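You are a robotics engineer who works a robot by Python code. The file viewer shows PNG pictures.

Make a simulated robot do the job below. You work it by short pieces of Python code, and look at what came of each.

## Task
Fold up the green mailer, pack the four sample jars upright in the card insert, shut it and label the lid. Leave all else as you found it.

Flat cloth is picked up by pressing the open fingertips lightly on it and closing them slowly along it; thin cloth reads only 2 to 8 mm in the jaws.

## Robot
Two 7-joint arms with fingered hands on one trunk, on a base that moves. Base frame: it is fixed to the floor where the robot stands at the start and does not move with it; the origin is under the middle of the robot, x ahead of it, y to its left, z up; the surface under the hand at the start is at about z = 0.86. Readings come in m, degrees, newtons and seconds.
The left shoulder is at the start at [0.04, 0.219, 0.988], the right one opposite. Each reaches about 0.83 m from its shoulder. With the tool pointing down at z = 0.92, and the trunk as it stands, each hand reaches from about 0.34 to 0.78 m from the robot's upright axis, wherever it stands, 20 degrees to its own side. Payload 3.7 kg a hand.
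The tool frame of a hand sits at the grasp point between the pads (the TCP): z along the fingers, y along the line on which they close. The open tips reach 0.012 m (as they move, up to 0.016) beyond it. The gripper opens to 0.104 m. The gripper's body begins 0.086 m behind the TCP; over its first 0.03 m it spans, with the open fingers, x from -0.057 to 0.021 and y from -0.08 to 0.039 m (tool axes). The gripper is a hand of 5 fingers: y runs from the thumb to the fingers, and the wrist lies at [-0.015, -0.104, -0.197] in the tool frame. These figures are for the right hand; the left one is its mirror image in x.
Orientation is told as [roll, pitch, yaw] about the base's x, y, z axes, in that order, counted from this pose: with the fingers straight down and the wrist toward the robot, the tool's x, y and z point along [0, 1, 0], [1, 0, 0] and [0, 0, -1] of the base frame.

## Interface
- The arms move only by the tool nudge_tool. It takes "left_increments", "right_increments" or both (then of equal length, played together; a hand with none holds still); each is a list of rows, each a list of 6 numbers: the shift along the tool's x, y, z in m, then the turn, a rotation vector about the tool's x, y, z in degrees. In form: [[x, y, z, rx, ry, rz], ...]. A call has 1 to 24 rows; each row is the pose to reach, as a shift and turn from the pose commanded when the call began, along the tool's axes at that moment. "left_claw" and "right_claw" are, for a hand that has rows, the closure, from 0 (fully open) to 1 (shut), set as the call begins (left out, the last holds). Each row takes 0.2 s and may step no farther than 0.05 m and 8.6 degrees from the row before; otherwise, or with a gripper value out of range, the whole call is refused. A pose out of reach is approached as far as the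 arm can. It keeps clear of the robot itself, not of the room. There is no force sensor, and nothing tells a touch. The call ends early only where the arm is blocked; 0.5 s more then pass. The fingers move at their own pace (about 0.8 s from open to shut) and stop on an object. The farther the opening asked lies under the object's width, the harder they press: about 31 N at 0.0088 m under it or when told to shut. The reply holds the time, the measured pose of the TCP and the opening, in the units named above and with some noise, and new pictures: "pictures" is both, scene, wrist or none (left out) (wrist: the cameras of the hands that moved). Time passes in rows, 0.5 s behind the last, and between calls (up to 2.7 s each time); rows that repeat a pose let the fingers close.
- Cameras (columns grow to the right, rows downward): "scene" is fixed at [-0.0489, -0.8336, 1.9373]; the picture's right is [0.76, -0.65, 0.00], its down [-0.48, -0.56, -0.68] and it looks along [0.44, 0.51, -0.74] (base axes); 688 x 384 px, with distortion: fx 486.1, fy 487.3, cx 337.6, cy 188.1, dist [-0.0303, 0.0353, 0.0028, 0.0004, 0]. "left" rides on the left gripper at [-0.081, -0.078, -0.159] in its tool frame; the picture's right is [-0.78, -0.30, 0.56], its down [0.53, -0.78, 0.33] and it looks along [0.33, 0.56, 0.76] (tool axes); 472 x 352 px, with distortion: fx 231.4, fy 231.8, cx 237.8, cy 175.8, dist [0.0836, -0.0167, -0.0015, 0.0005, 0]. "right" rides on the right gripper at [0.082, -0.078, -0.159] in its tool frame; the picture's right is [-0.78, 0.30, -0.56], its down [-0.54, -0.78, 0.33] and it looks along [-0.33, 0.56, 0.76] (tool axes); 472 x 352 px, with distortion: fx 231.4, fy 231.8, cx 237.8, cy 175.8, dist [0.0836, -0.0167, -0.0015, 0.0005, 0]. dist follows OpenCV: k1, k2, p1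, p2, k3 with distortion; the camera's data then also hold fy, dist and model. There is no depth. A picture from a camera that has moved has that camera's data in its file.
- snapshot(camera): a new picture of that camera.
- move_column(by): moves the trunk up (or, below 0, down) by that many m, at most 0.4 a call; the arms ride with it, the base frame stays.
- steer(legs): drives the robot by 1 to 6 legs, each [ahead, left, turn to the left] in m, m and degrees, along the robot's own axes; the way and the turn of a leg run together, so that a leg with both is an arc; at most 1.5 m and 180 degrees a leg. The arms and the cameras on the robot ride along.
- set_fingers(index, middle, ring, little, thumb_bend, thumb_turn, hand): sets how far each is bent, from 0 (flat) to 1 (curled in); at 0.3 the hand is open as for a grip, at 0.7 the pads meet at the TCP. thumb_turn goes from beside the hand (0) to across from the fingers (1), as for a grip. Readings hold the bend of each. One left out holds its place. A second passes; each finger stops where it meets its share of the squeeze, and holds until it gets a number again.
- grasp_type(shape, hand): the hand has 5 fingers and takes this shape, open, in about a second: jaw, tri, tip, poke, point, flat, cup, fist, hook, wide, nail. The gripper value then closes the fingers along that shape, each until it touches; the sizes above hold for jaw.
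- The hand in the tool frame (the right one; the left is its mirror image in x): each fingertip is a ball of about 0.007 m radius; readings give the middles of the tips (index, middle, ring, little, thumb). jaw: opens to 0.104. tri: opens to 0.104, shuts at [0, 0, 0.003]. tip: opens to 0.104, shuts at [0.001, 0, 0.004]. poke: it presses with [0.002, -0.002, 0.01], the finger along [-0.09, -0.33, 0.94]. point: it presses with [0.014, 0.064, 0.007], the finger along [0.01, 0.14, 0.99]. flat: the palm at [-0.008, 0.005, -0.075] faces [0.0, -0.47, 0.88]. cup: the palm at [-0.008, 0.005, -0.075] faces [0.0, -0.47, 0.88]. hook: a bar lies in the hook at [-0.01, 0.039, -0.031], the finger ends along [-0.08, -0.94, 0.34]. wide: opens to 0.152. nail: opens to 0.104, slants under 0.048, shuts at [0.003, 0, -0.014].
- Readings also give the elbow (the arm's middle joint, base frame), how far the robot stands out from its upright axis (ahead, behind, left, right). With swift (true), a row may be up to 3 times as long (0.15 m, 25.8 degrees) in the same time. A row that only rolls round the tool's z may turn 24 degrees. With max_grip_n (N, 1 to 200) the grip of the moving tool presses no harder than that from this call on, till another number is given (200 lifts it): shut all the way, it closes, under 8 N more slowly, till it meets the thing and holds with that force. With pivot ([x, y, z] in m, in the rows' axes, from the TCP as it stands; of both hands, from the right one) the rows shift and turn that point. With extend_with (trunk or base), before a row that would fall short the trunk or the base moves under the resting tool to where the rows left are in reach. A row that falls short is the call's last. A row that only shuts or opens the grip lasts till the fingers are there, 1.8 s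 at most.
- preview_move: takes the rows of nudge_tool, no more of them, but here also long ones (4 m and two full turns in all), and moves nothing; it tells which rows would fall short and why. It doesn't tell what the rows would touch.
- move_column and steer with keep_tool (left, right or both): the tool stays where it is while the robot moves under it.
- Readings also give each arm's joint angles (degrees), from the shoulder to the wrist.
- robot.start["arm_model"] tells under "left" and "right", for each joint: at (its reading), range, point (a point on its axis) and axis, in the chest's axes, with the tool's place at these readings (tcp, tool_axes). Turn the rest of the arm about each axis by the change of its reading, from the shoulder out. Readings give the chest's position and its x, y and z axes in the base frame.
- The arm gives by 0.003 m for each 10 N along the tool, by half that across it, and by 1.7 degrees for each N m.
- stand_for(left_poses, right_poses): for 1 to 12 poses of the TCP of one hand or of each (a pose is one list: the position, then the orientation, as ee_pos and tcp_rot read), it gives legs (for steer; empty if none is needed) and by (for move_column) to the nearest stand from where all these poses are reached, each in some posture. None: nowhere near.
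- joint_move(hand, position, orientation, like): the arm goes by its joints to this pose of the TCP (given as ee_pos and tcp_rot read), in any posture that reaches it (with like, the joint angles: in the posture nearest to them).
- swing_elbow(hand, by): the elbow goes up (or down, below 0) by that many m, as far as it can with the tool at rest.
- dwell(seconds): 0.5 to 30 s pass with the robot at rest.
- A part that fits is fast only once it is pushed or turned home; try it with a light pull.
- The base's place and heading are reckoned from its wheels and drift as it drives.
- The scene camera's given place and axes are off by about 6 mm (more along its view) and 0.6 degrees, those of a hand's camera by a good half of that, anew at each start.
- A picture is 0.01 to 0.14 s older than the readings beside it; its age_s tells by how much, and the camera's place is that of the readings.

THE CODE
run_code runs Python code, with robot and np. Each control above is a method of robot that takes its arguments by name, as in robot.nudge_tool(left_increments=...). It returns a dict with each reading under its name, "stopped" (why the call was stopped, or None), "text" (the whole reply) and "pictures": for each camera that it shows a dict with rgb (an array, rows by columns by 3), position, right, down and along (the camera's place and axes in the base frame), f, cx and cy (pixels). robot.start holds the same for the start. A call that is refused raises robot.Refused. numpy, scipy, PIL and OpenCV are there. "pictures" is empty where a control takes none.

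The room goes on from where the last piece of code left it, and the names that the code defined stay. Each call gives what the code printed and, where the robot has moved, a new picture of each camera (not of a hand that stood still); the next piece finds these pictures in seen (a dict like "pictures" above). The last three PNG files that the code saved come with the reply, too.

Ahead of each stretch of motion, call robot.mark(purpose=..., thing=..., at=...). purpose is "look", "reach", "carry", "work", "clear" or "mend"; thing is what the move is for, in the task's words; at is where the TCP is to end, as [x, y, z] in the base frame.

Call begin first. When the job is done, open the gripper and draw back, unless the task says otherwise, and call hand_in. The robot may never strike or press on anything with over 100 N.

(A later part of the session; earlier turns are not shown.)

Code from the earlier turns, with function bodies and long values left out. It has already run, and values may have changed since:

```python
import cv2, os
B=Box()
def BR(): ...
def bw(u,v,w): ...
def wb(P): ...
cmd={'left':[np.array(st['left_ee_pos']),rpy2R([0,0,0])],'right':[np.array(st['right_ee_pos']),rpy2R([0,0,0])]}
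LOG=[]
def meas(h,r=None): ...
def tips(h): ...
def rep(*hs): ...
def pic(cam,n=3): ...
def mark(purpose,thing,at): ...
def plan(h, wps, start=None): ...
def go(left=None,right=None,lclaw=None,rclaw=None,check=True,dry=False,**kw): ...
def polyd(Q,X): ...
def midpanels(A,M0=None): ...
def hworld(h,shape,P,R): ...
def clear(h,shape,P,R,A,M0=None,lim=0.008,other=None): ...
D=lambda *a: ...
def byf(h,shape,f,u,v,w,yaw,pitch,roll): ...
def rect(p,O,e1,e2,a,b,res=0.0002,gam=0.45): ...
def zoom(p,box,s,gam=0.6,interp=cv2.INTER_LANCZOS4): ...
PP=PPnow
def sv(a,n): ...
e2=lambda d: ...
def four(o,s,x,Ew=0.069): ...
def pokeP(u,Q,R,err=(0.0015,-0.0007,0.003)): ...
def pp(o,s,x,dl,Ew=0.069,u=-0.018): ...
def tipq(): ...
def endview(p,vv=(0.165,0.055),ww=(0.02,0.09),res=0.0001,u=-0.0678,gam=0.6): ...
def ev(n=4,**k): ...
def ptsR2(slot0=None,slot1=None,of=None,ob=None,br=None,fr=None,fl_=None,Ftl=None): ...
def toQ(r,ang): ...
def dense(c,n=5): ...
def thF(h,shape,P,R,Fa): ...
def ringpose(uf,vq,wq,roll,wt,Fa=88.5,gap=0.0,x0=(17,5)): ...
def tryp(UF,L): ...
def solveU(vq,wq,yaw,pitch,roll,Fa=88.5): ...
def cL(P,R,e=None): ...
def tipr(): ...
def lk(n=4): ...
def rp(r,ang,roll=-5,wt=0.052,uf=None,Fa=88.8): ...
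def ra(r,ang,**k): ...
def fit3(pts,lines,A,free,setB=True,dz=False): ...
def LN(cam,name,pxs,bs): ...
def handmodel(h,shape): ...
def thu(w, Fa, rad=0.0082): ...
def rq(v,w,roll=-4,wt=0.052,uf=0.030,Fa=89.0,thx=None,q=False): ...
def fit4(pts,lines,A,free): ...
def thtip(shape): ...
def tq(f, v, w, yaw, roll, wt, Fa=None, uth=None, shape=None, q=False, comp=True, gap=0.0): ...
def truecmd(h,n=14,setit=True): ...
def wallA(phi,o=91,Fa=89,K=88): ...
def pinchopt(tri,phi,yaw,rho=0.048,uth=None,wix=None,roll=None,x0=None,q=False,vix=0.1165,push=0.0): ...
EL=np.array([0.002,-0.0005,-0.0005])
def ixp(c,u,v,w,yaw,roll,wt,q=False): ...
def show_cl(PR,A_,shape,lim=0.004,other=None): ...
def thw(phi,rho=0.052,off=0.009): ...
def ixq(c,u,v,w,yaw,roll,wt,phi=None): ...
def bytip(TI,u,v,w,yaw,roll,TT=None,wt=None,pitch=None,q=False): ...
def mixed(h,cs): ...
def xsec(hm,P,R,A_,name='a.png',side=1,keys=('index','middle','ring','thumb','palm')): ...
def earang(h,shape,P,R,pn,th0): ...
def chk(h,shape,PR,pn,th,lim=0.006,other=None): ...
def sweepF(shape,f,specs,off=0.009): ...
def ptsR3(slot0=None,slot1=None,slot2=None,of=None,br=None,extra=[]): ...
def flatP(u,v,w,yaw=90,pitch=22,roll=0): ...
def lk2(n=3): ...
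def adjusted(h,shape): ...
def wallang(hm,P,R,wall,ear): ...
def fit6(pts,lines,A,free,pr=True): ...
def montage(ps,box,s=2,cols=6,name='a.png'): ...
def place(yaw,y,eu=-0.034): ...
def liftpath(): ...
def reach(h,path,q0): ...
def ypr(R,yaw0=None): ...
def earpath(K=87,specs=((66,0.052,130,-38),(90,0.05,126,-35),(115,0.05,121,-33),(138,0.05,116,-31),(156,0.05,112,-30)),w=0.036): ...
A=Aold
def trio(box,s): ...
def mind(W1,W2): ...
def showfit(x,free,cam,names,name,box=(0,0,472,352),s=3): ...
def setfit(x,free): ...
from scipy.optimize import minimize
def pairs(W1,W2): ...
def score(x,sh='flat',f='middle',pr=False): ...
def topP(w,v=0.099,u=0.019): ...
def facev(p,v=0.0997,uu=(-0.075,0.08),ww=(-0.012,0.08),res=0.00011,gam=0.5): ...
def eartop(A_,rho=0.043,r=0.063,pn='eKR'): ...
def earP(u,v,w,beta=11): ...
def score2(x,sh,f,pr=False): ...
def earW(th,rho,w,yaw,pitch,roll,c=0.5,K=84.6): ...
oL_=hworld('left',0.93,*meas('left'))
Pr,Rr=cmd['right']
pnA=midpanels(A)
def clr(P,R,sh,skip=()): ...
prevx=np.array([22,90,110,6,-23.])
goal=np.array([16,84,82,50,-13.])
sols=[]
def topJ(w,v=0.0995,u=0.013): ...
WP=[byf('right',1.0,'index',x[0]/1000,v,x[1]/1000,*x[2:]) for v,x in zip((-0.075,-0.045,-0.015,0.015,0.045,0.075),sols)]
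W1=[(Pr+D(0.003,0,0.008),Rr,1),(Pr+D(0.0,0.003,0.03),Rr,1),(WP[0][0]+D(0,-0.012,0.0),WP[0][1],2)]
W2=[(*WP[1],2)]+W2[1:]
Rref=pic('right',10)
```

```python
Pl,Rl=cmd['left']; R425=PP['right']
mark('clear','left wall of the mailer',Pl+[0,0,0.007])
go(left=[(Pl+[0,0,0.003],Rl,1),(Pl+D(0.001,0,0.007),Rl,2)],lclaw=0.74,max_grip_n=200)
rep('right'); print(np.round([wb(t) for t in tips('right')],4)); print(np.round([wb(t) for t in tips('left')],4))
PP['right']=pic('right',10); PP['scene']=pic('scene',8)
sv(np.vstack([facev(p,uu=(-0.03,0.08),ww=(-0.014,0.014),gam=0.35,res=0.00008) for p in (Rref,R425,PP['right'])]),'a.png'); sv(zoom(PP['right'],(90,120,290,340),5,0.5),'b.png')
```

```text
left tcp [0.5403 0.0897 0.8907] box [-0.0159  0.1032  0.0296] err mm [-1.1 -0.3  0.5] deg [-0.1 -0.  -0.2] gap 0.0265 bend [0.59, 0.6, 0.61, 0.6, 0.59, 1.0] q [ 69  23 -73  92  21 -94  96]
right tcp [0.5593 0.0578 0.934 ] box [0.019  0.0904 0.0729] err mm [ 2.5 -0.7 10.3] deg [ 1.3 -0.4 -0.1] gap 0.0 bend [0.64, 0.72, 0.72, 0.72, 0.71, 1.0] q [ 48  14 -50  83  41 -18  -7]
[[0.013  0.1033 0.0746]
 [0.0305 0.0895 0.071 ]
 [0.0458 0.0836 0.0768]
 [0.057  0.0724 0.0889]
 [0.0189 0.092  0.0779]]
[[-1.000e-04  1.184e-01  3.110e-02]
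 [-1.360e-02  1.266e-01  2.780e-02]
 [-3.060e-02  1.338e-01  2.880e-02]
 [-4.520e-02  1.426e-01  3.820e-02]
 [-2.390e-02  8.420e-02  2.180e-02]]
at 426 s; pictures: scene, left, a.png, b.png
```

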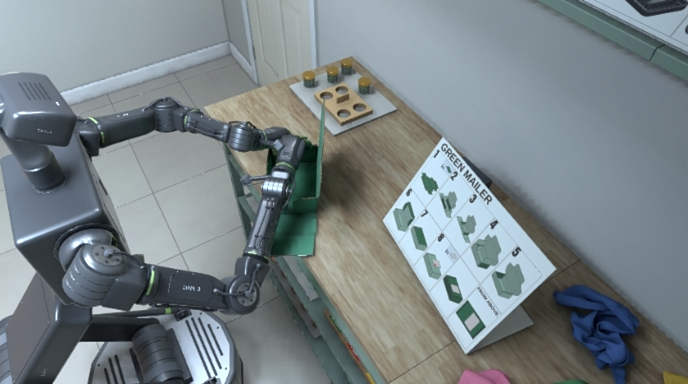

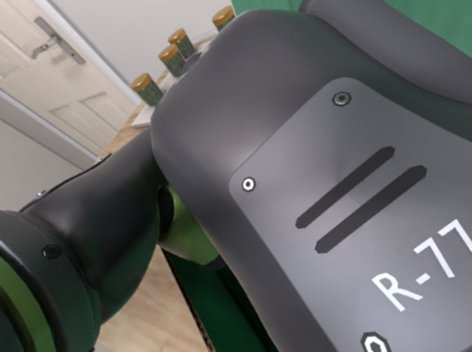

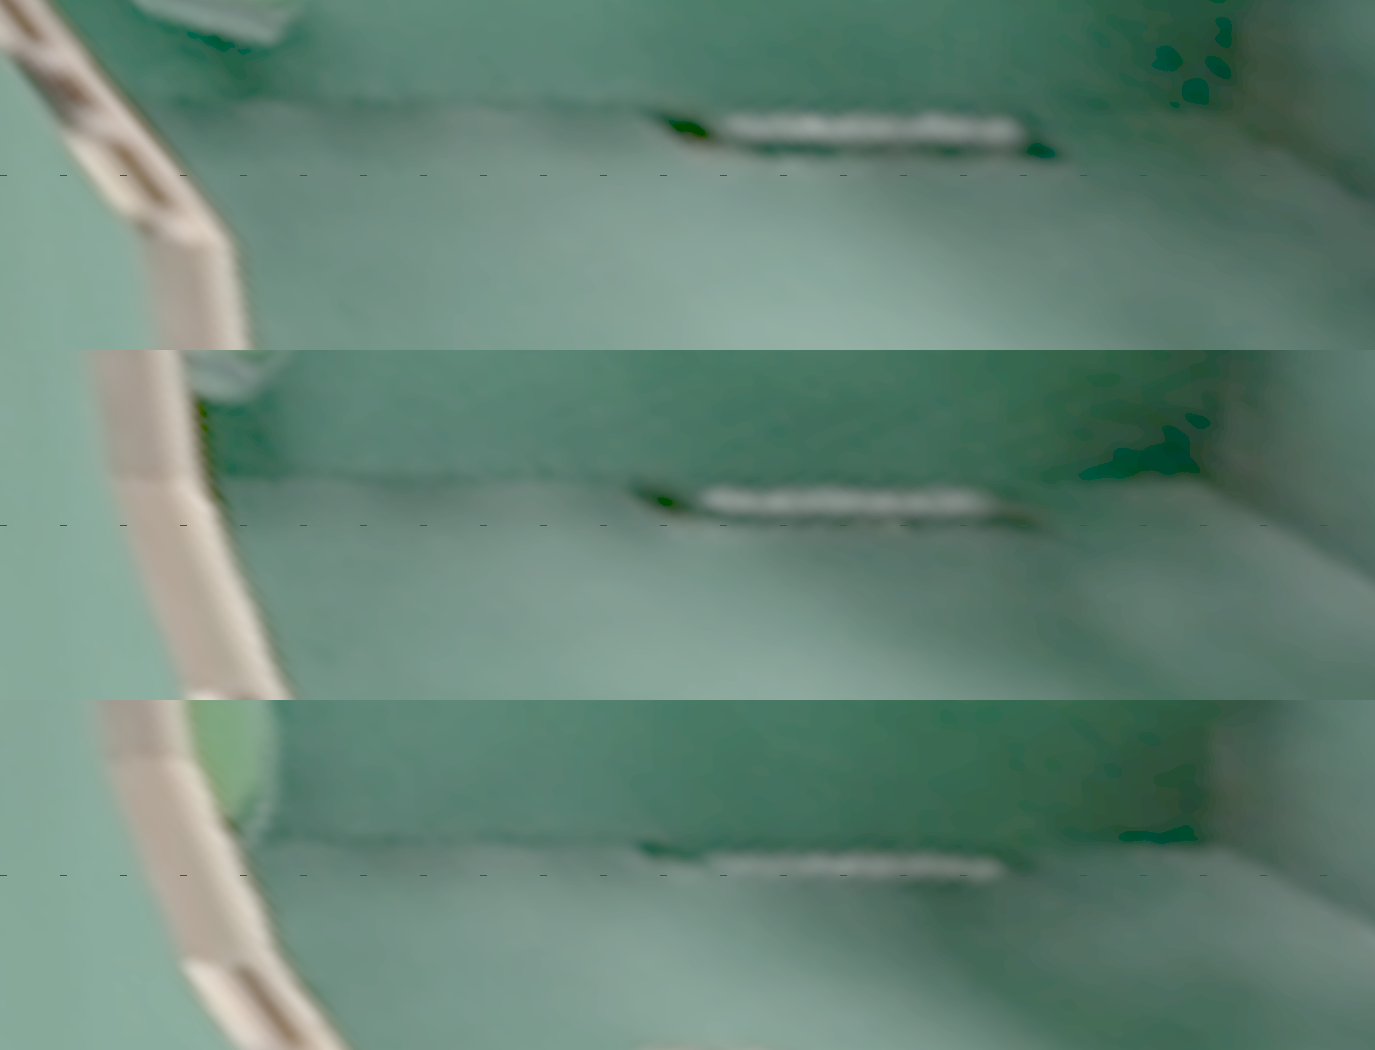

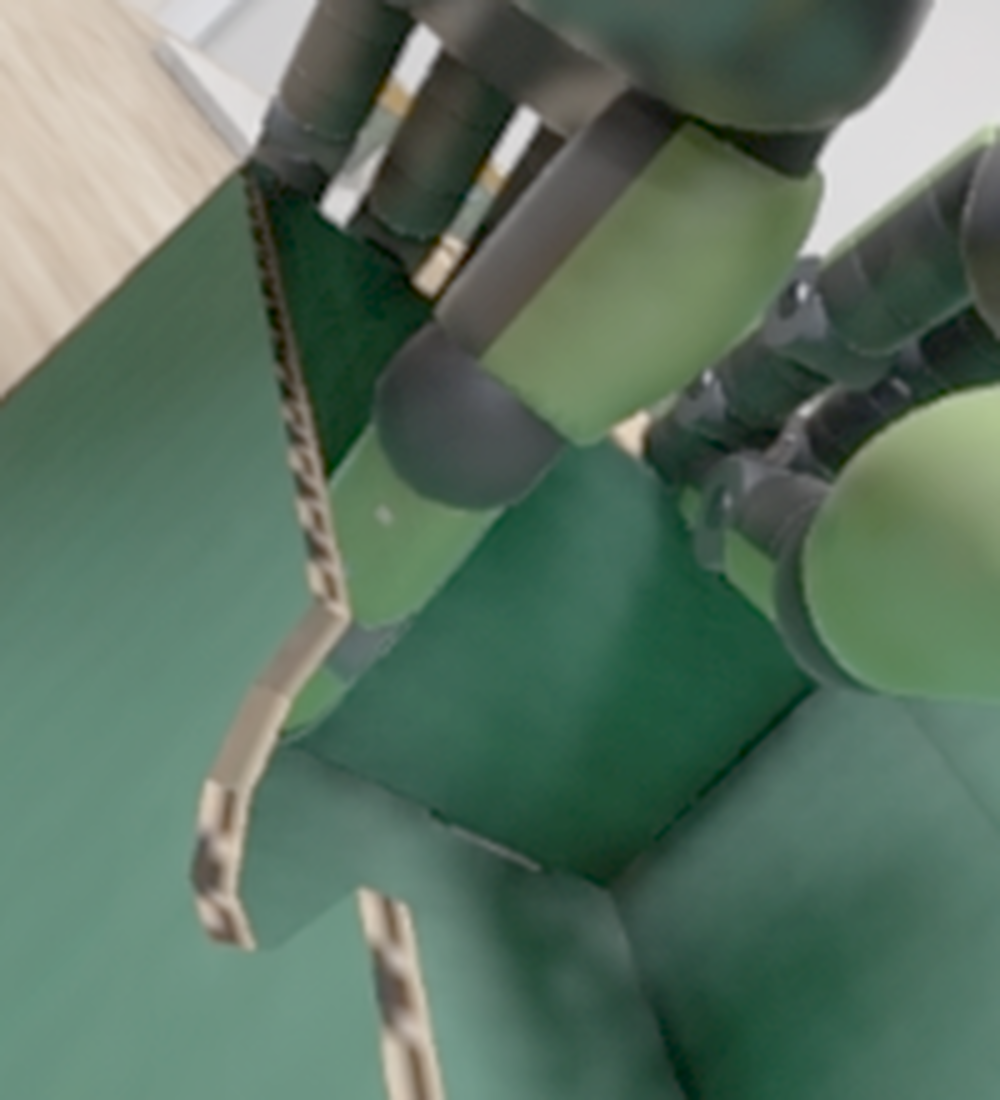

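```python
p396=[p for p in LOG if p['cam']=='right' and 395<p['clock']<397][-1]
Bk=(B.c.copy(),B.yaw); B.c=np.array([0.4933,0.0016,0.8631]); B.yaw=-39.4
im=np.ascontiguousarray(rect(p396,bw(0,0,0),BR()[:,0],BR()[:,1],(-0.07,-0.01),(-0.262,-0.238),res=0.00005,gam=0.8)); B.c,B.yaw=Bk
for k in range(0,25,2): cv2.line(im,(0,k*20),(25,k*20),(255,0,0),1); cv2.putText(im,str(k),(28,k*20+4),cv2.FONT_HERSHEY_SIMPLEX,0.4,(255,0,0),1)
sv(im,'a.png')
def prof(p,u0,u1,ww=(-0.008,0.01)):
    im=rect(p,bw(0,0.0997,0),BR()[:,0],np.array([0,0,1.]),(u0,u1),ww,res=0.0002,gam=1).astype(float); return im.mean(1)
for nm,p in (('ref',Rref),('425',R425),('now',PP['right'])):
    a=prof(p,0.031,0.044); b=prof(p,0.0,0.014); w=10-np.arange(len(a))*0.2
    print(nm,'cam',np.round(wb(np.array(p['position'])),3))
    print(' w  ',' '.join('%4.1f'%x for x in w[10:70:2])); print(' tab',' '.join('%4d'%x for x in a[10:70:2,0])); print(' edg',' '.join('%4d'%x for x in b[10:70:2,0]))
```

```text
ref cam [-0.112 -0.051  0.119]
 w    8.0  7.6  7.2  6.8  6.4  6.0  5.6  5.2  4.8  4.4  4.0  3.6  3.2  2.8  2.4  2.0  1.6  1.2  0.8  0.4  0.0 -0.4 -0.8 -1.2 -1.6 -2.0 -2.4 -2.8 -3.2 -3.6
 tab    6    6    6    6    5    5    6    9   19   32   42   42   31   17    8    6   10   17   23   26   26   25   25   25   26   26   27   28   29   30
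 edg   14   15   15   15   14   13   14   15   18   19   19   20   21   22   23   24   24   25   26   27   27   28   28   28   28   28   28   28   28   29
425 cam [-0.111 -0.052  0.102]
 w    8.0  7.6  7.2  6.8  6.4  6.0  5.6  5.2  4.8  4.4  4.0  3.6  3.2  2.8  2.4  2.0  1.6  1.2  0.8  0.4  0.0 -0.4 -0.8 -1.2 -1.6 -2.0 -2.4 -2.8 -3.2 -3.6
 tab    5    5    5    5    5    5    5    5    5    5    4    5    8   16   28   36   35   25   14    9   11   14   15   15   15   14   14   15   15   16
 edg   13   13   13   13   13   14   14   14   14   13   12   12   14   16   18   18   19   20   21   22   23   24   25   26   27   28   28   29   29   29
now cam [-0.113 -0.05   0.1  ]
 w    8.0  7.6  7.2  6.8  6.4  6.0  5.6  5.2  4.8  4.4  4.0  3.6  3.2  2.8  2.4  2.0  1.6  1.2  0.8  0.4  0.0 -0.4 -0.8 -1.2 -1.6 -2.0 -2.4 -2.8 -3.2 -3.6
 tab    5    5    5    5    5    4    4    4    4    4    4    4    4    3    3    6   14   24   30   28   21   15   12   12   12   12   13   13   13   14
 edg   13   13   13   13   13   13   13   13   13   13   14   13   12   12   14   18   20   21   22   22   23   24   25   27   27   28   29   30   30   31
at 426 s; pictures: a.png
```

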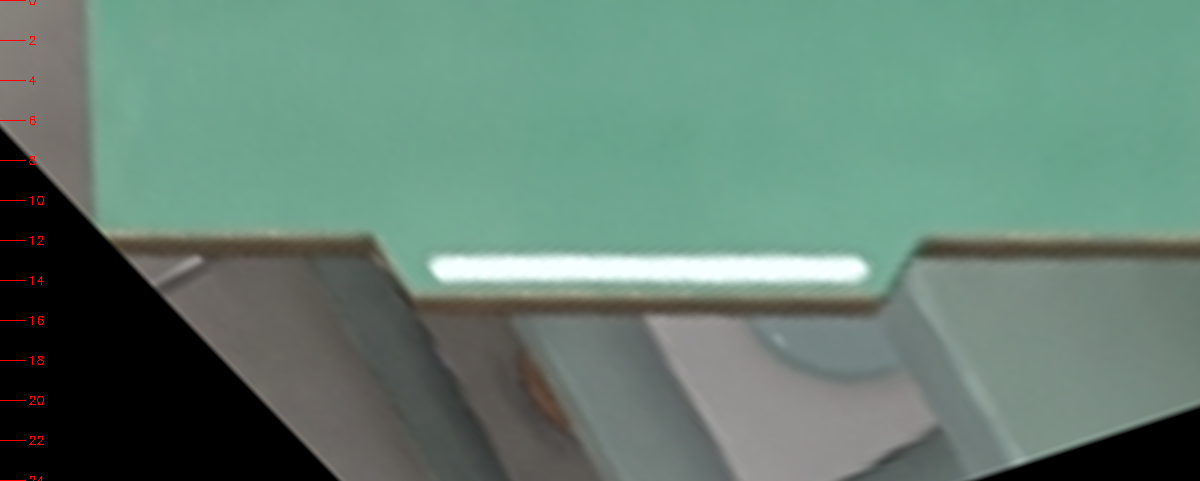

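```python
Pl,Rl=cmd['left']; R426=PP['right']
mark('work','top of the left wall of the mailer',topJ(0.059,v=0.096)[0])
go(right=[(*topJ(0.065,v=0.098),1),(*topJ(0.064,v=0.0955),1),(*topJ(0.0585,v=0.0955),2)],left=[(Pl+D(0.001,0.0065,0.0),Rl,2),(Pl+D(0.001,0.0065,0.0),Rl,2)])
print(np.round([wb(t) for t in tips('right')],4)); print(np.round([wb(t) for t in tips('left')],4))
PP['right']=pic('right',10); PP['scene']=pic('scene',8)
def noseprof(p):
    a=prof(p,0.031,0.044); b=prof(p,0.0,0.014); w=10-np.arange(len(a))*0.2
    print(' w  ',' '.join('%4.1f'%x for x in w[10:70:2])); print(' tab',' '.join('%4d'%x for x in a[10:70:2,0])); print(' edg',' '.join('%4d'%x for x in b[10:70:2,0]))
noseprof(PP['right'])
sv(np.vstack([facev(p,uu=(-0.03,0.08),ww=(-0.014,0.014),gam=0.35,res=0.00008) for p in (R425,R426,PP['right'])]),'a.png'); sv(zoom(PP['right'],(90,120,290,340),5,0.5),'b.png')
```

```text
left tcp [0.5463 0.0941 0.8908] box [-0.014   0.1104  0.0297] err mm [-0.2  0.4  0.6] deg [-0.2 -0.1 -0.1] gap 0.027 bend [0.6, 0.6, 0.59, 0.6, 0.59, 1.0] q [ 69  23 -73  91  21 -94  95]
right tcp [0.555  0.0574 0.9333] box [0.0159 0.0874 0.0722] err mm [-0.5  2.3 12.6] deg [ 1.5 -0.2  0. ] gap 0.0 bend [0.62, 0.72, 0.72, 0.72, 0.7, 1.0] q [ 47  15 -49  84  41 -18  -7]
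[[0.011  0.1013 0.0771]
 [0.0274 0.0854 0.0704]
 [0.0427 0.0807 0.076 ]
 [0.054  0.0694 0.0881]
 [0.0153 0.0903 0.075 ]]
[[ 0.0012  0.1255  0.0311]
 [-0.0118  0.1338  0.0279]
 [-0.0278  0.1414  0.0296]
 [-0.0438  0.1488  0.0376]
 [-0.0217  0.0899  0.0228]]
 w    8.0  7.6  7.2  6.8  6.4  6.0  5.6  5.2  4.8  4.4  4.0  3.6  3.2  2.8  2.4  2.0  1.6  1.2  0.8  0.4  0.0 -0.4 -0.8 -1.2 -1.6 -2.0 -2.4 -2.8 -3.2 -3.6
 tab    4    4    4    4    4    5    5    5    5    5    4    4    5    8   16   25   33   36   33   28   23   20   19   19   20   20   21   22   22   23
 edg   15   14   14   14   14   14   14   14   14   14   13   13   14   17   20   22   23   24   24   25   26   26   27   28   29   29   30   30   31   31
at 430 s; pictures: scene, right, left, a.png, b.png
```

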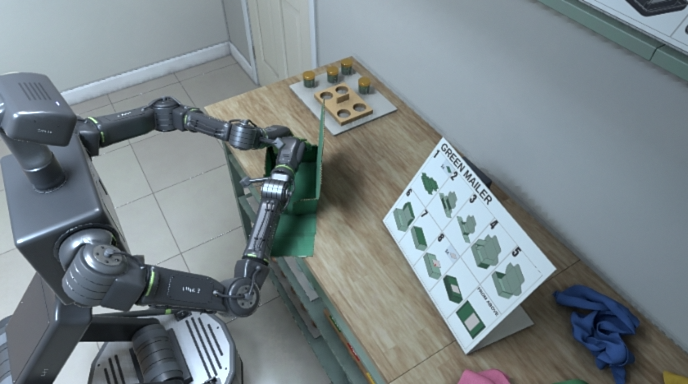

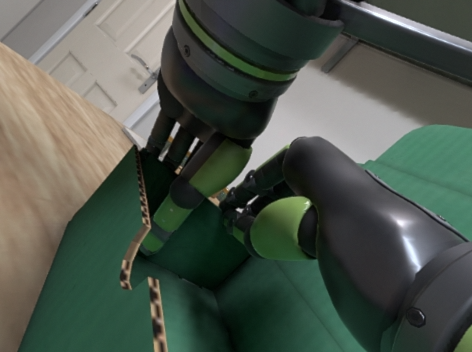

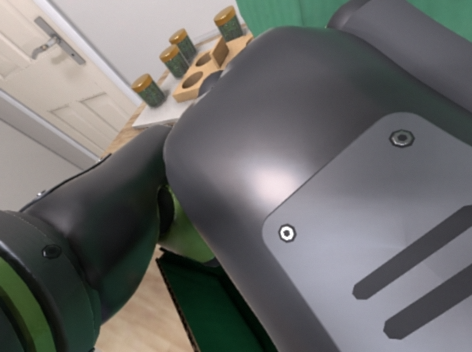

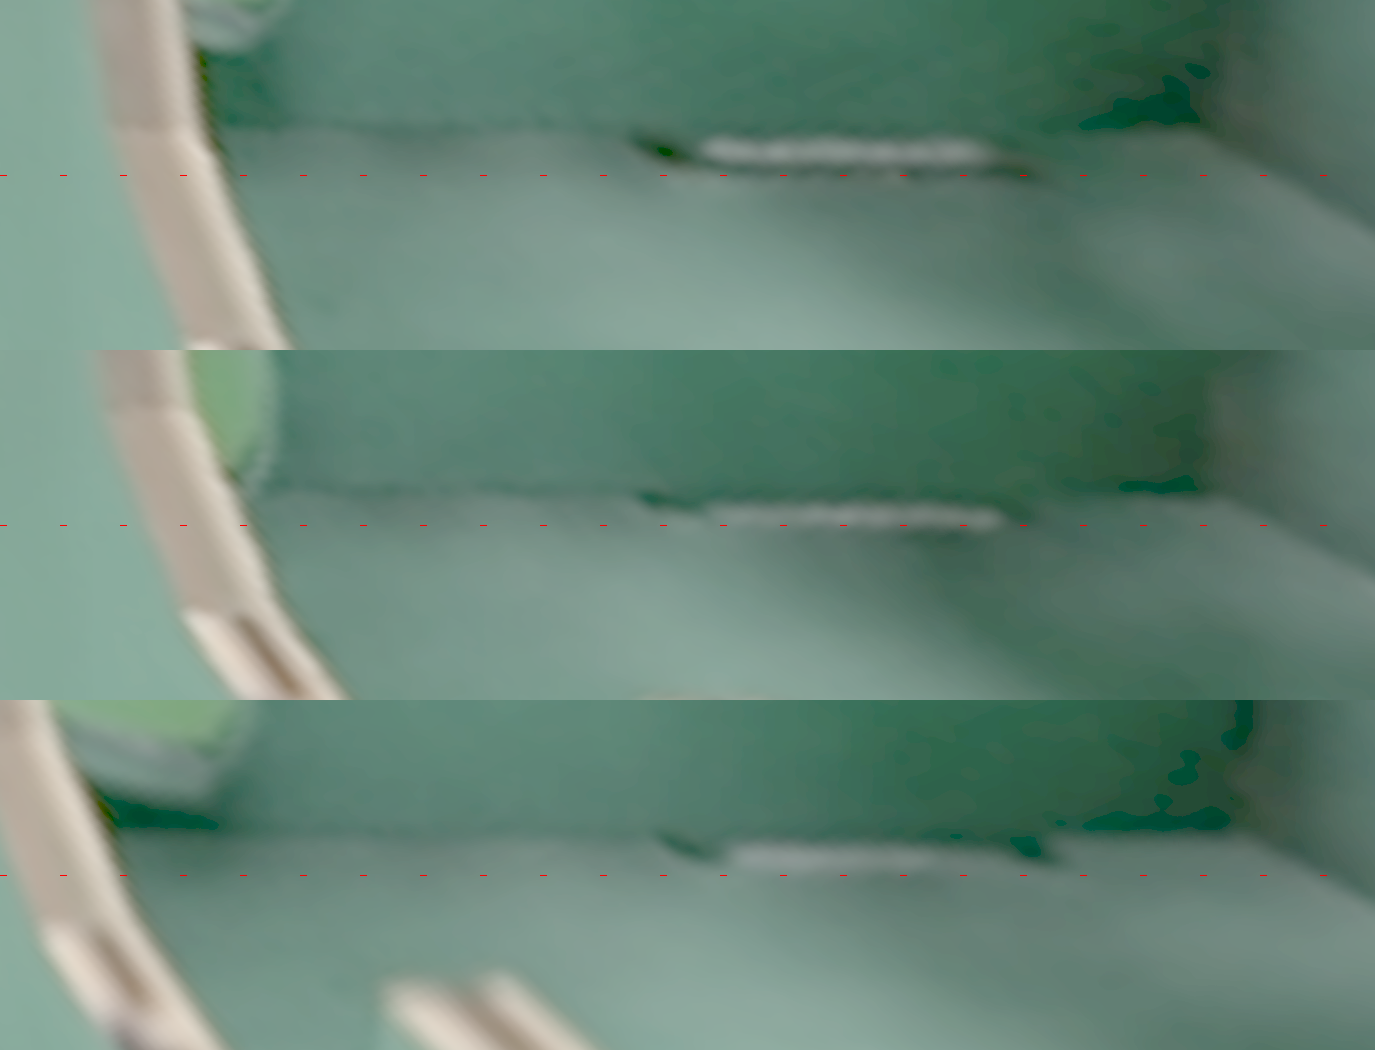

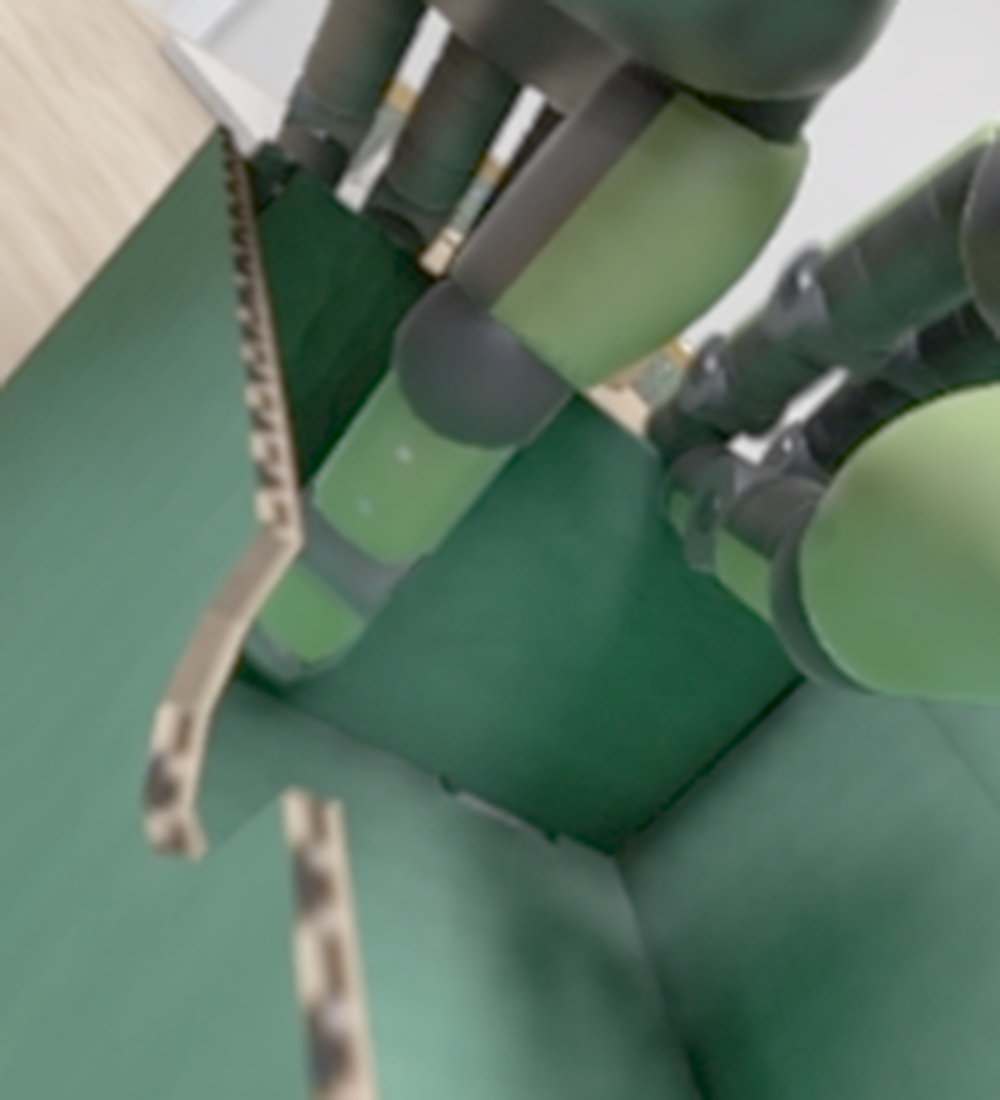

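```python
R430=PP['right']
ims=[facev(p,v=0.102,uu=(-0.085,0.02),ww=(0.056,0.078),gam=0.45,res=0.00008) for p in (Rref,R425,R426,R430)]
sv(np.vstack(ims),'a.png')
ims=[facev(p,v=0.102,uu=(-0.02,0.085),ww=(-0.008,0.078),gam=0.45,res=0.00015) for p in (Rref,R425,R426,R430)]
sv(np.vstack([np.hstack(ims[:2]),np.hstack(ims[2:])]),'b.png')
```

```text
at 430 s; pictures: a.png, b.png
```

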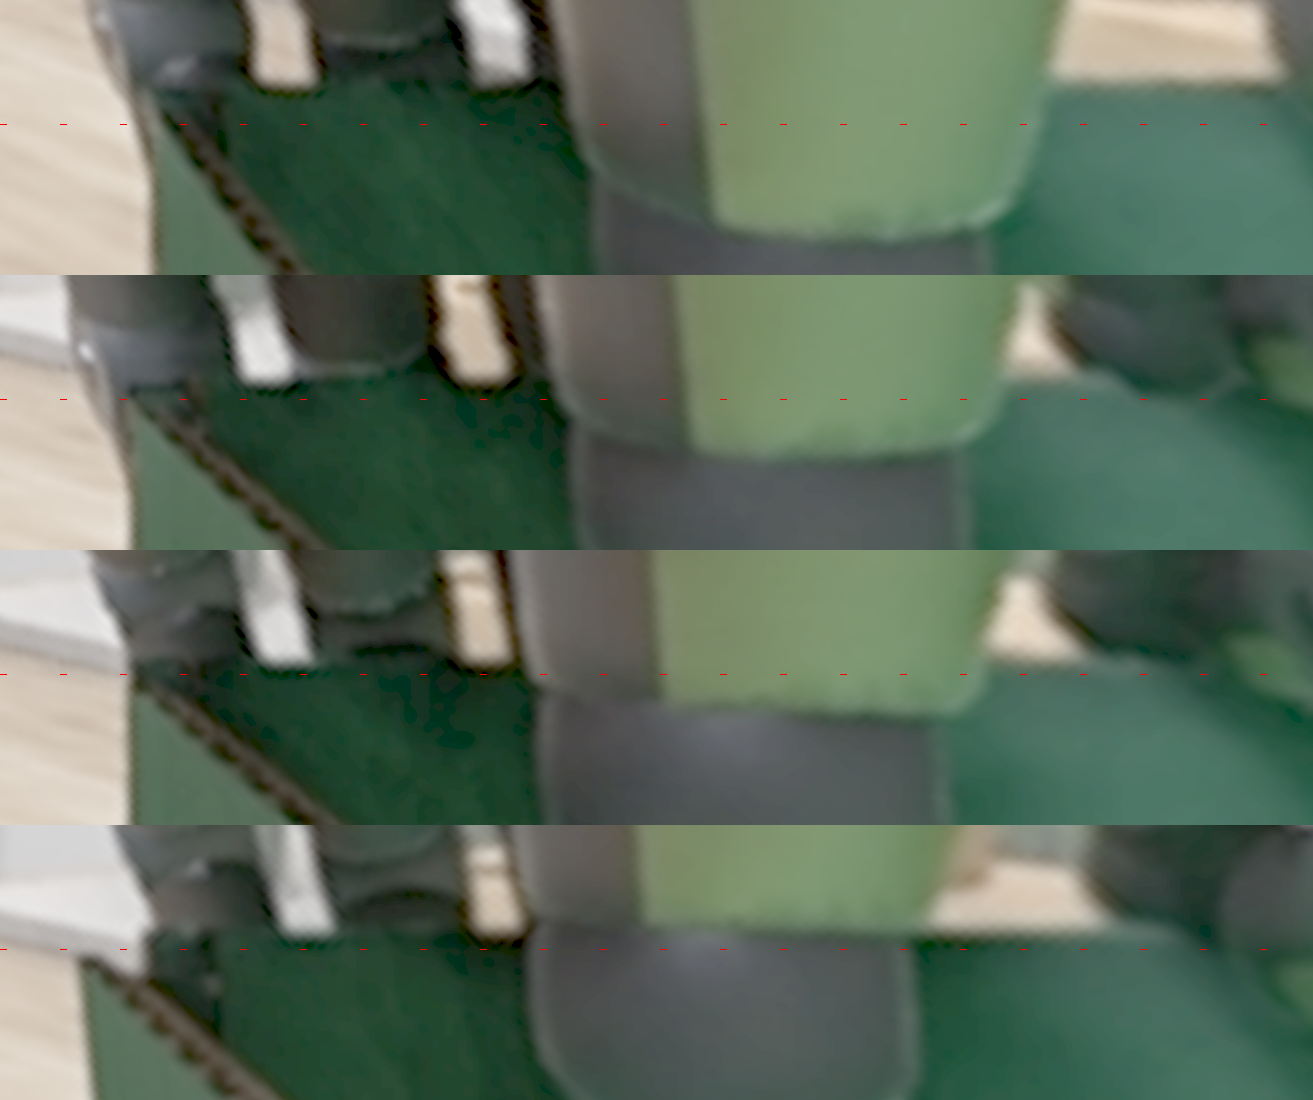

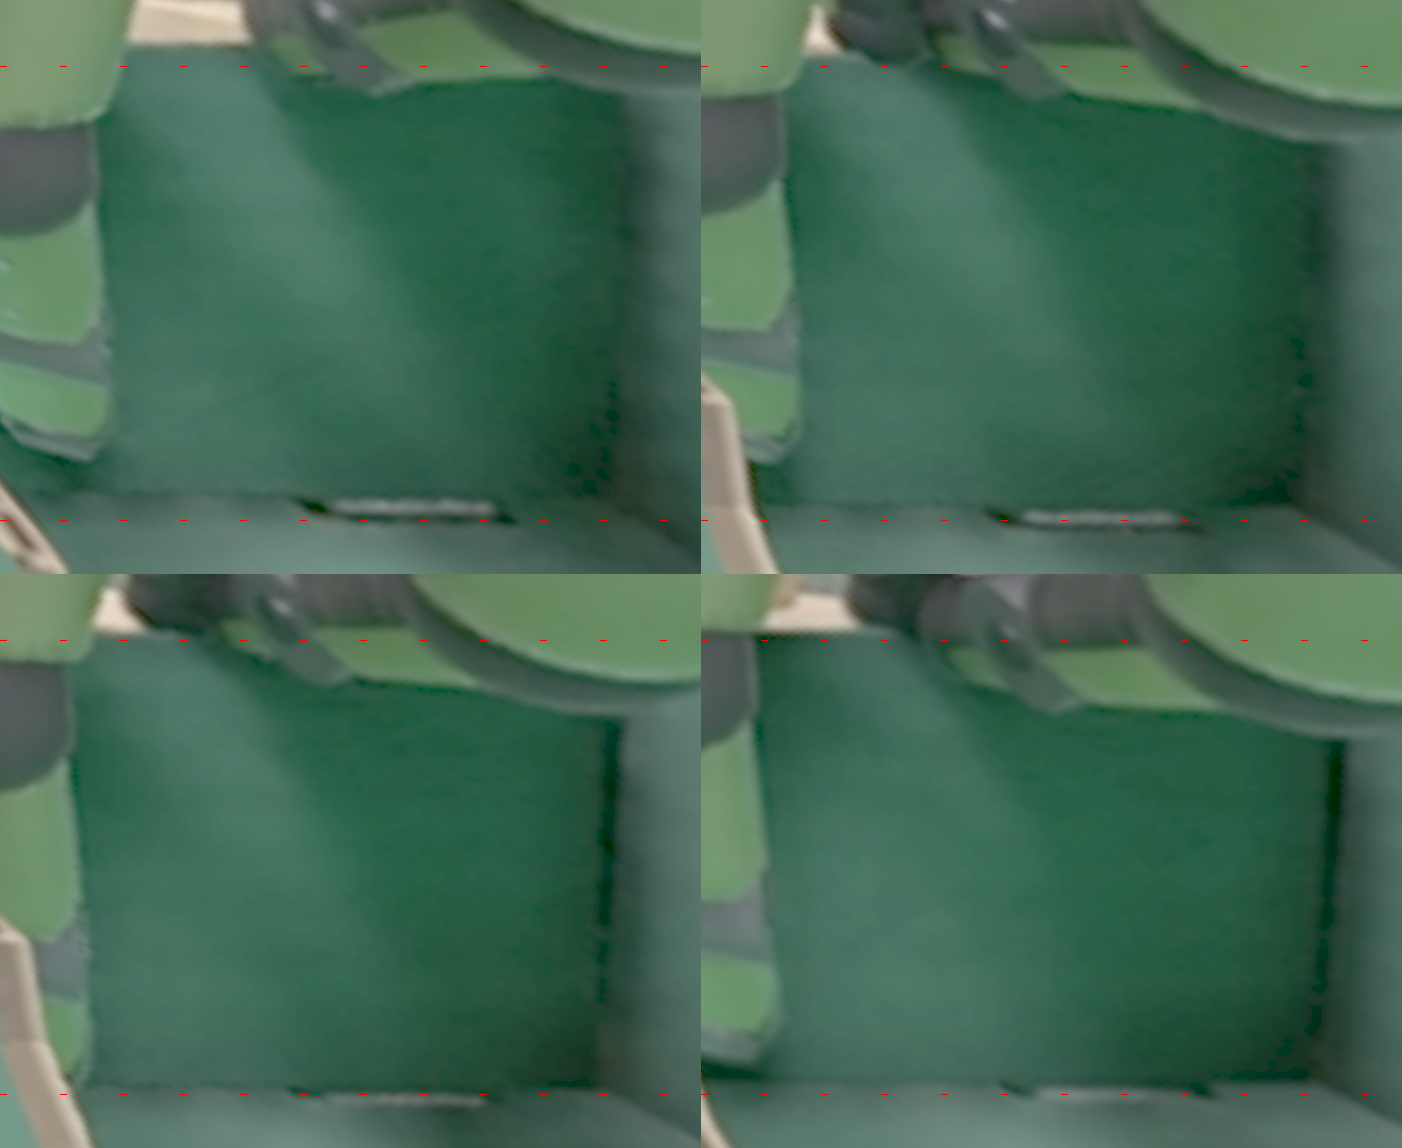

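```python
mark('clear','top of the left wall of the mailer',topJ(0.083,v=0.094)[0])
go(right=[(*topJ(0.071,v=0.0975),2),(*topJ(0.083,v=0.095),1)])
rep('left'); print(np.round([wb(t) for t in tips('left')],4))
PP['right']=pic('right',12); PP['scene']=pic('scene',8); noseprof(PP['right'])
sv(np.vstack([facev(p,uu=(-0.03,0.08),ww=(-0.014,0.014),gam=0.35,res=0.00008) for p in (Rref,R430,PP['right'])]),'a.png'); sv(zoom(PP['right'],(90,120,290,340),5,0.5),'b.png')
```

```text
right tcp [0.5548 0.0539 0.9455] box [0.0179 0.0845 0.0844] err mm [ 1.5 -0.1  0.3] deg [0.2 0.1 0.1] gap 0.0 bend [0.66, 0.72, 0.71, 0.71, 0.7, 1.0] q [ 48  15 -48  86  40 -22  -5]
left tcp [0.5465 0.0949 0.8907] box [-0.0143  0.1111  0.0296] err mm [-0.5  1.1  0.5] deg [-0.1 -0.  -0.1] gap 0.026 bend [0.6, 0.6, 0.59, 0.6, 0.61, 1.0] q [ 69  23 -73  92  21 -94  95]
[[ 0.0009  0.1263  0.031 ]
 [-0.0121  0.1345  0.0278]
 [-0.0282  0.1421  0.0295]
 [-0.0442  0.1496  0.0376]
 [-0.0226  0.0933  0.0214]]
 w    8.0  7.6  7.2  6.8  6.4  6.0  5.6  5.2  4.8  4.4  4.0  3.6  3.2  2.8  2.4  2.0  1.6  1.2  0.8  0.4  0.0 -0.4 -0.8 -1.2 -1.6 -2.0 -2.4 -2.8 -3.2 -3.6
 tab    7    7    7    7    7    6    7   10   19   31   41   44   40   34   31   29   29   30   30   30   31   32   33   34   34   35   36   36   37   38
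 edg   15   15   14   13   14   16   20   23   24   25   26   26   27   28   29   30   30   31   32   32   33   33   34   34   34   34   33   33   33   33
at 433 s; pictures: scene, right, a.png, b.png
```

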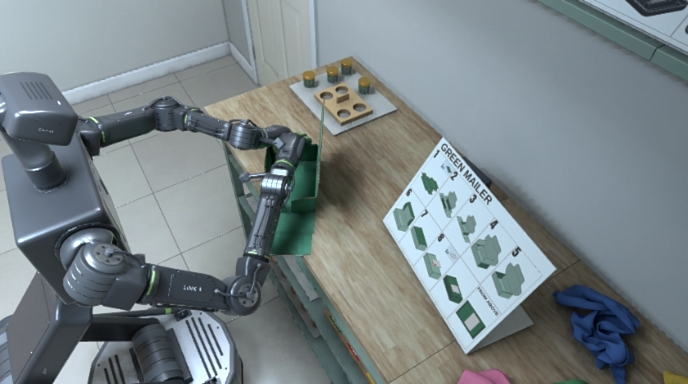

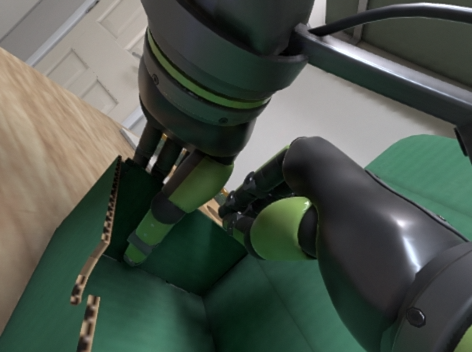

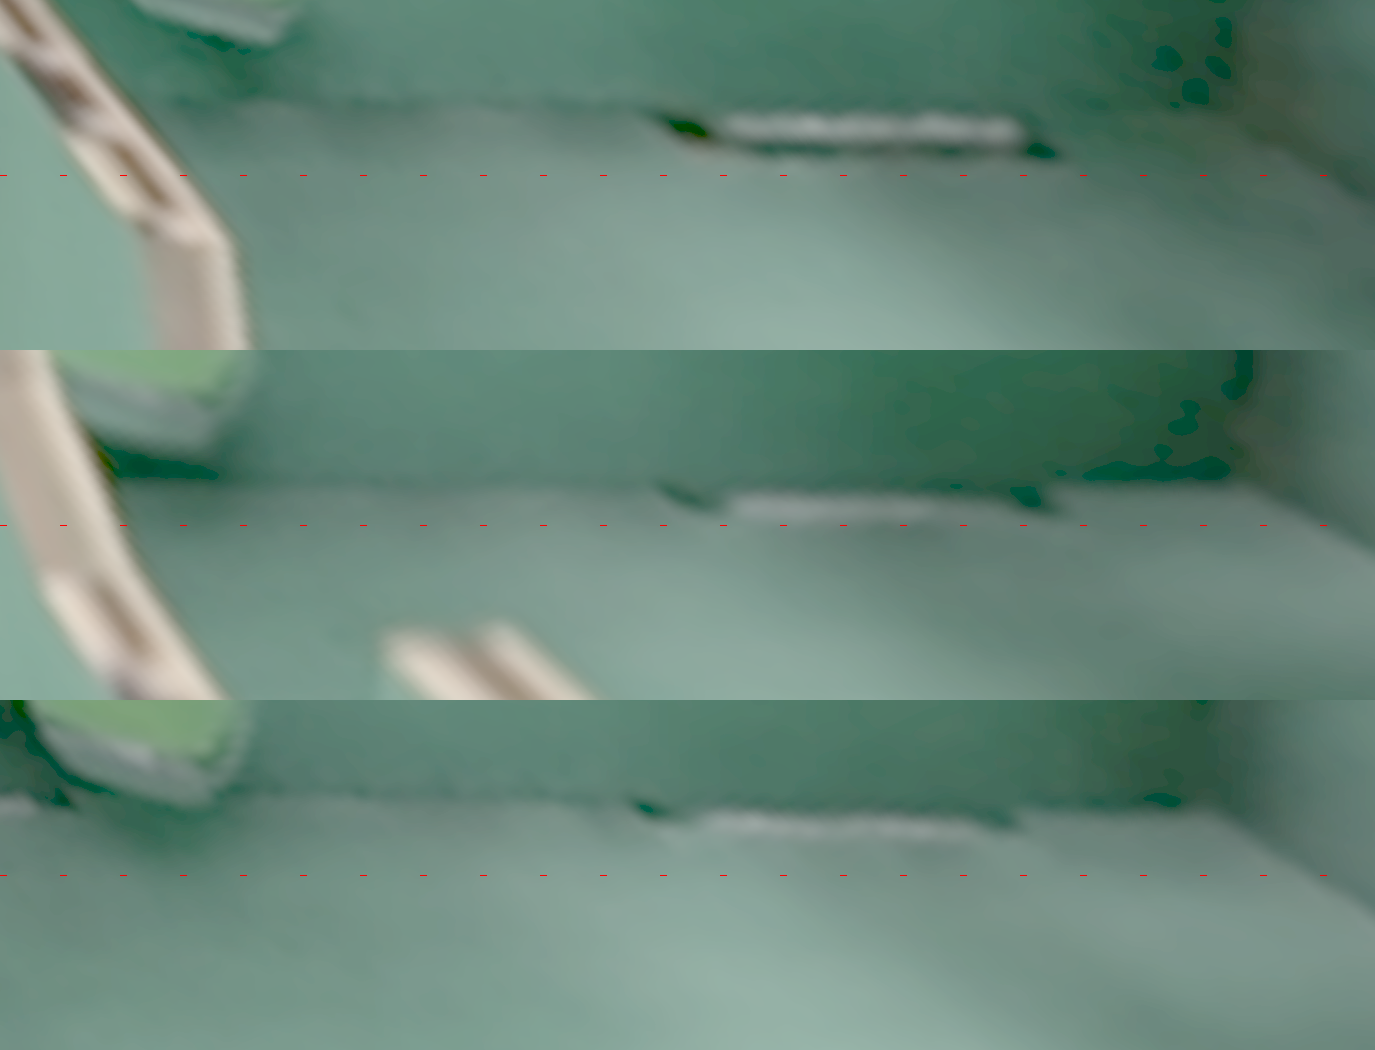

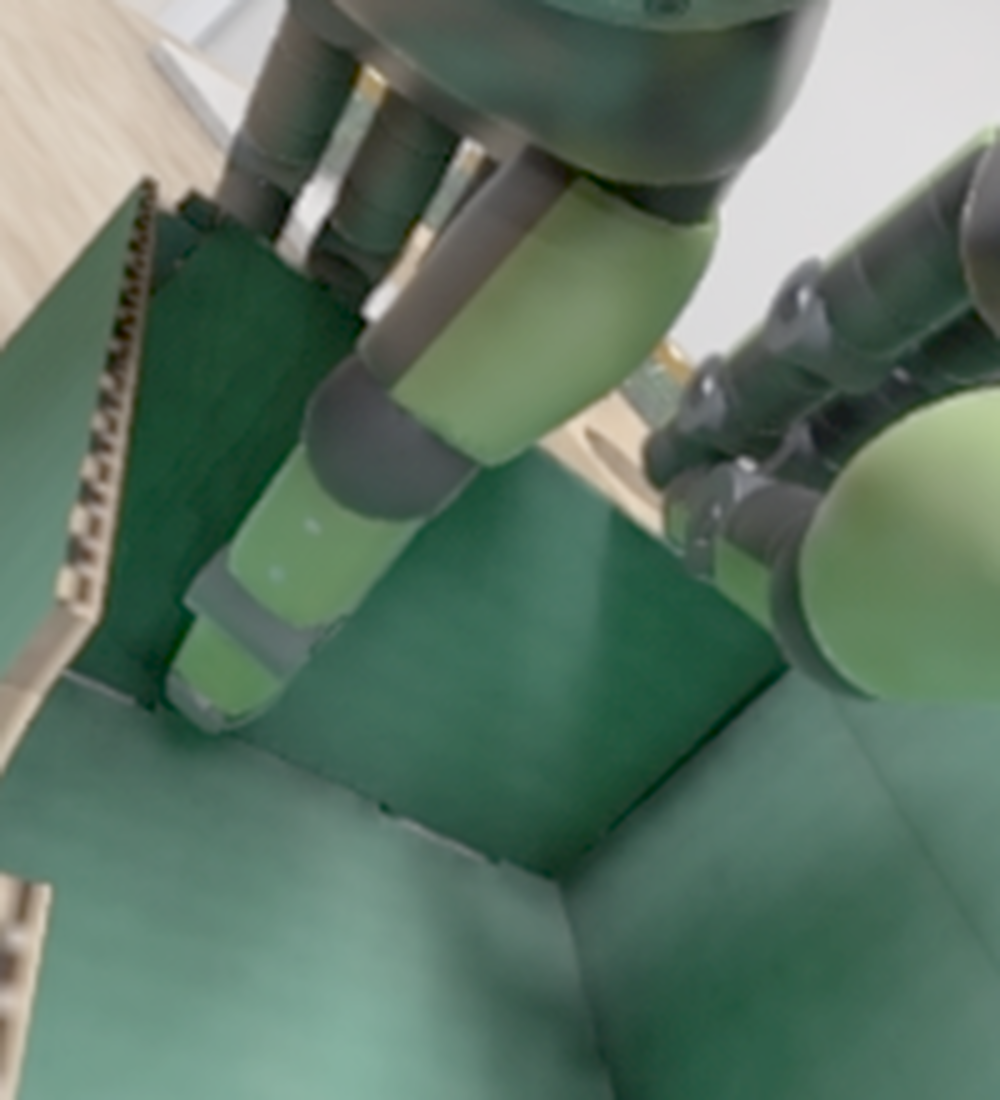

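```python
oL_=hworld('left',0.74,*meas('left')); A.update(F=85,K=86)
def WPx(v,x): return byf('right',1.0,'index',x[0]/1000,v,x[1]/1000,*x[2:])
Wout=[(*WP[5],1),(*WP[4],1),(*WP[3],1),(*WP[2],1),(*WP[1],1),(*WP[0],2),(*WPx(-0.11,[10,100,100,14,-22]),1)]
Pl,Rl=cmd['left']; Pl1=Pl+D(0.001,-0.005,0.002); Pl2=Pl+D(0.004,-0.008,0.03); Pl3=Pl+D(0.004,-0.01,0.066)
WL=[(Pl1,Rl,2),(Pl1,Rl,1),(Pl2,Rl,2),(Pl3,Rl,3)]
dl=plan('left',WL); dr=plan('right',Wout); print(len(dl),len(dr))
for a,b in zip(dl,dr): print(pairs(hworld('right',1.0,*b),hworld('left',0.66,*a))[0],clear('left',0.66,a[0]+D(*EL),a[1],A,lim=0.004)[:2],clear('right',1.0,*b,A,lim=0.008)[:2])
mark('clear','left wall of the mailer',Pl3)
go(left=WL,right=Wout,lclaw=0.66)
lk2(3)
```

```text
8 8
(15.5, 'palm0', 'palm4') [] []
(17.8, 'palm7', 'cam0') [] []
(17.4, 'palm6', 'cam0') [] []
(29.6, 'palm10', 'cam0') [] []
(36.8, 'palm10', 'cam0') [(4, 'index11', 'oL')] []
(39.5, 'palm15', 'cam0') [(4, 'index11', 'oL'), (4, 'index11', 'sL')] []
(42.5, 'palm15', 'cam0') [] []
(65.8, 'palm10', 'cam0') [] []
Traceback (most recent call last):
  File "code431", line 9, in <module>
    go(left=WL,right=Wout,lclaw=0.66)
    ~~^^^^^^^^^^^^^^^^^^^^^^^^^^^^^^^
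  File "code13", line 41, in go
    r=upd(robot.nudge_tool(**a,**kw))
          ~~~~~~~~~~~~~~~~^^^^^^^^^^
Refused: row 8 steps farther than a row can; nothing moved
at 433 s; pictures: scene
```

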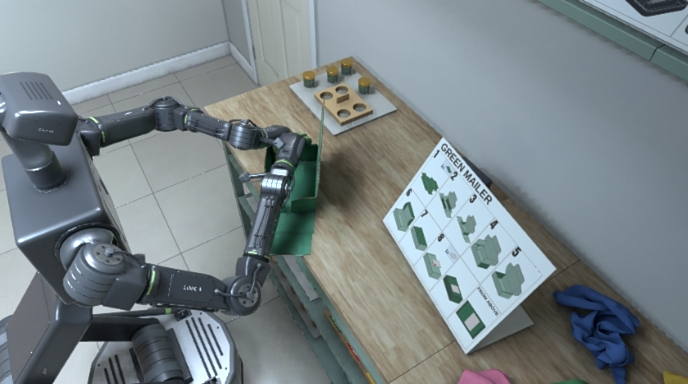

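```python
Wout[-1]=(*WPx(-0.11,[10,100,104,15,-23]),1)
go(left=WL,right=Wout,lclaw=0.66)
lk2(3)
```

```text
left tcp [0.5442 0.0826 0.9556] box [-0.0084  0.1001  0.0945] err mm [ 1.4  0.1 -0.6] deg [-0.1 -0.  -0.1] gap 0.0335 bend [0.56, 0.57, 0.56, 0.57, 0.57, 1.0] q [  76   21  -70   92   26 -100   92]
right tcp [ 0.4232 -0.0996  0.9705] box [ 0.0122 -0.1176  0.1094] err mm [-2.4 -0.5  2.5] deg [ 0.1 -0.1 -0.2] gap 0.0 bend [0.71, 0.72, 0.71, 0.71, 0.72, 1.0] q [ 70  50 -62 110  78 -49 -24]
at 438 s; pictures: scene, right, left, a.png, b.png, c.png
```

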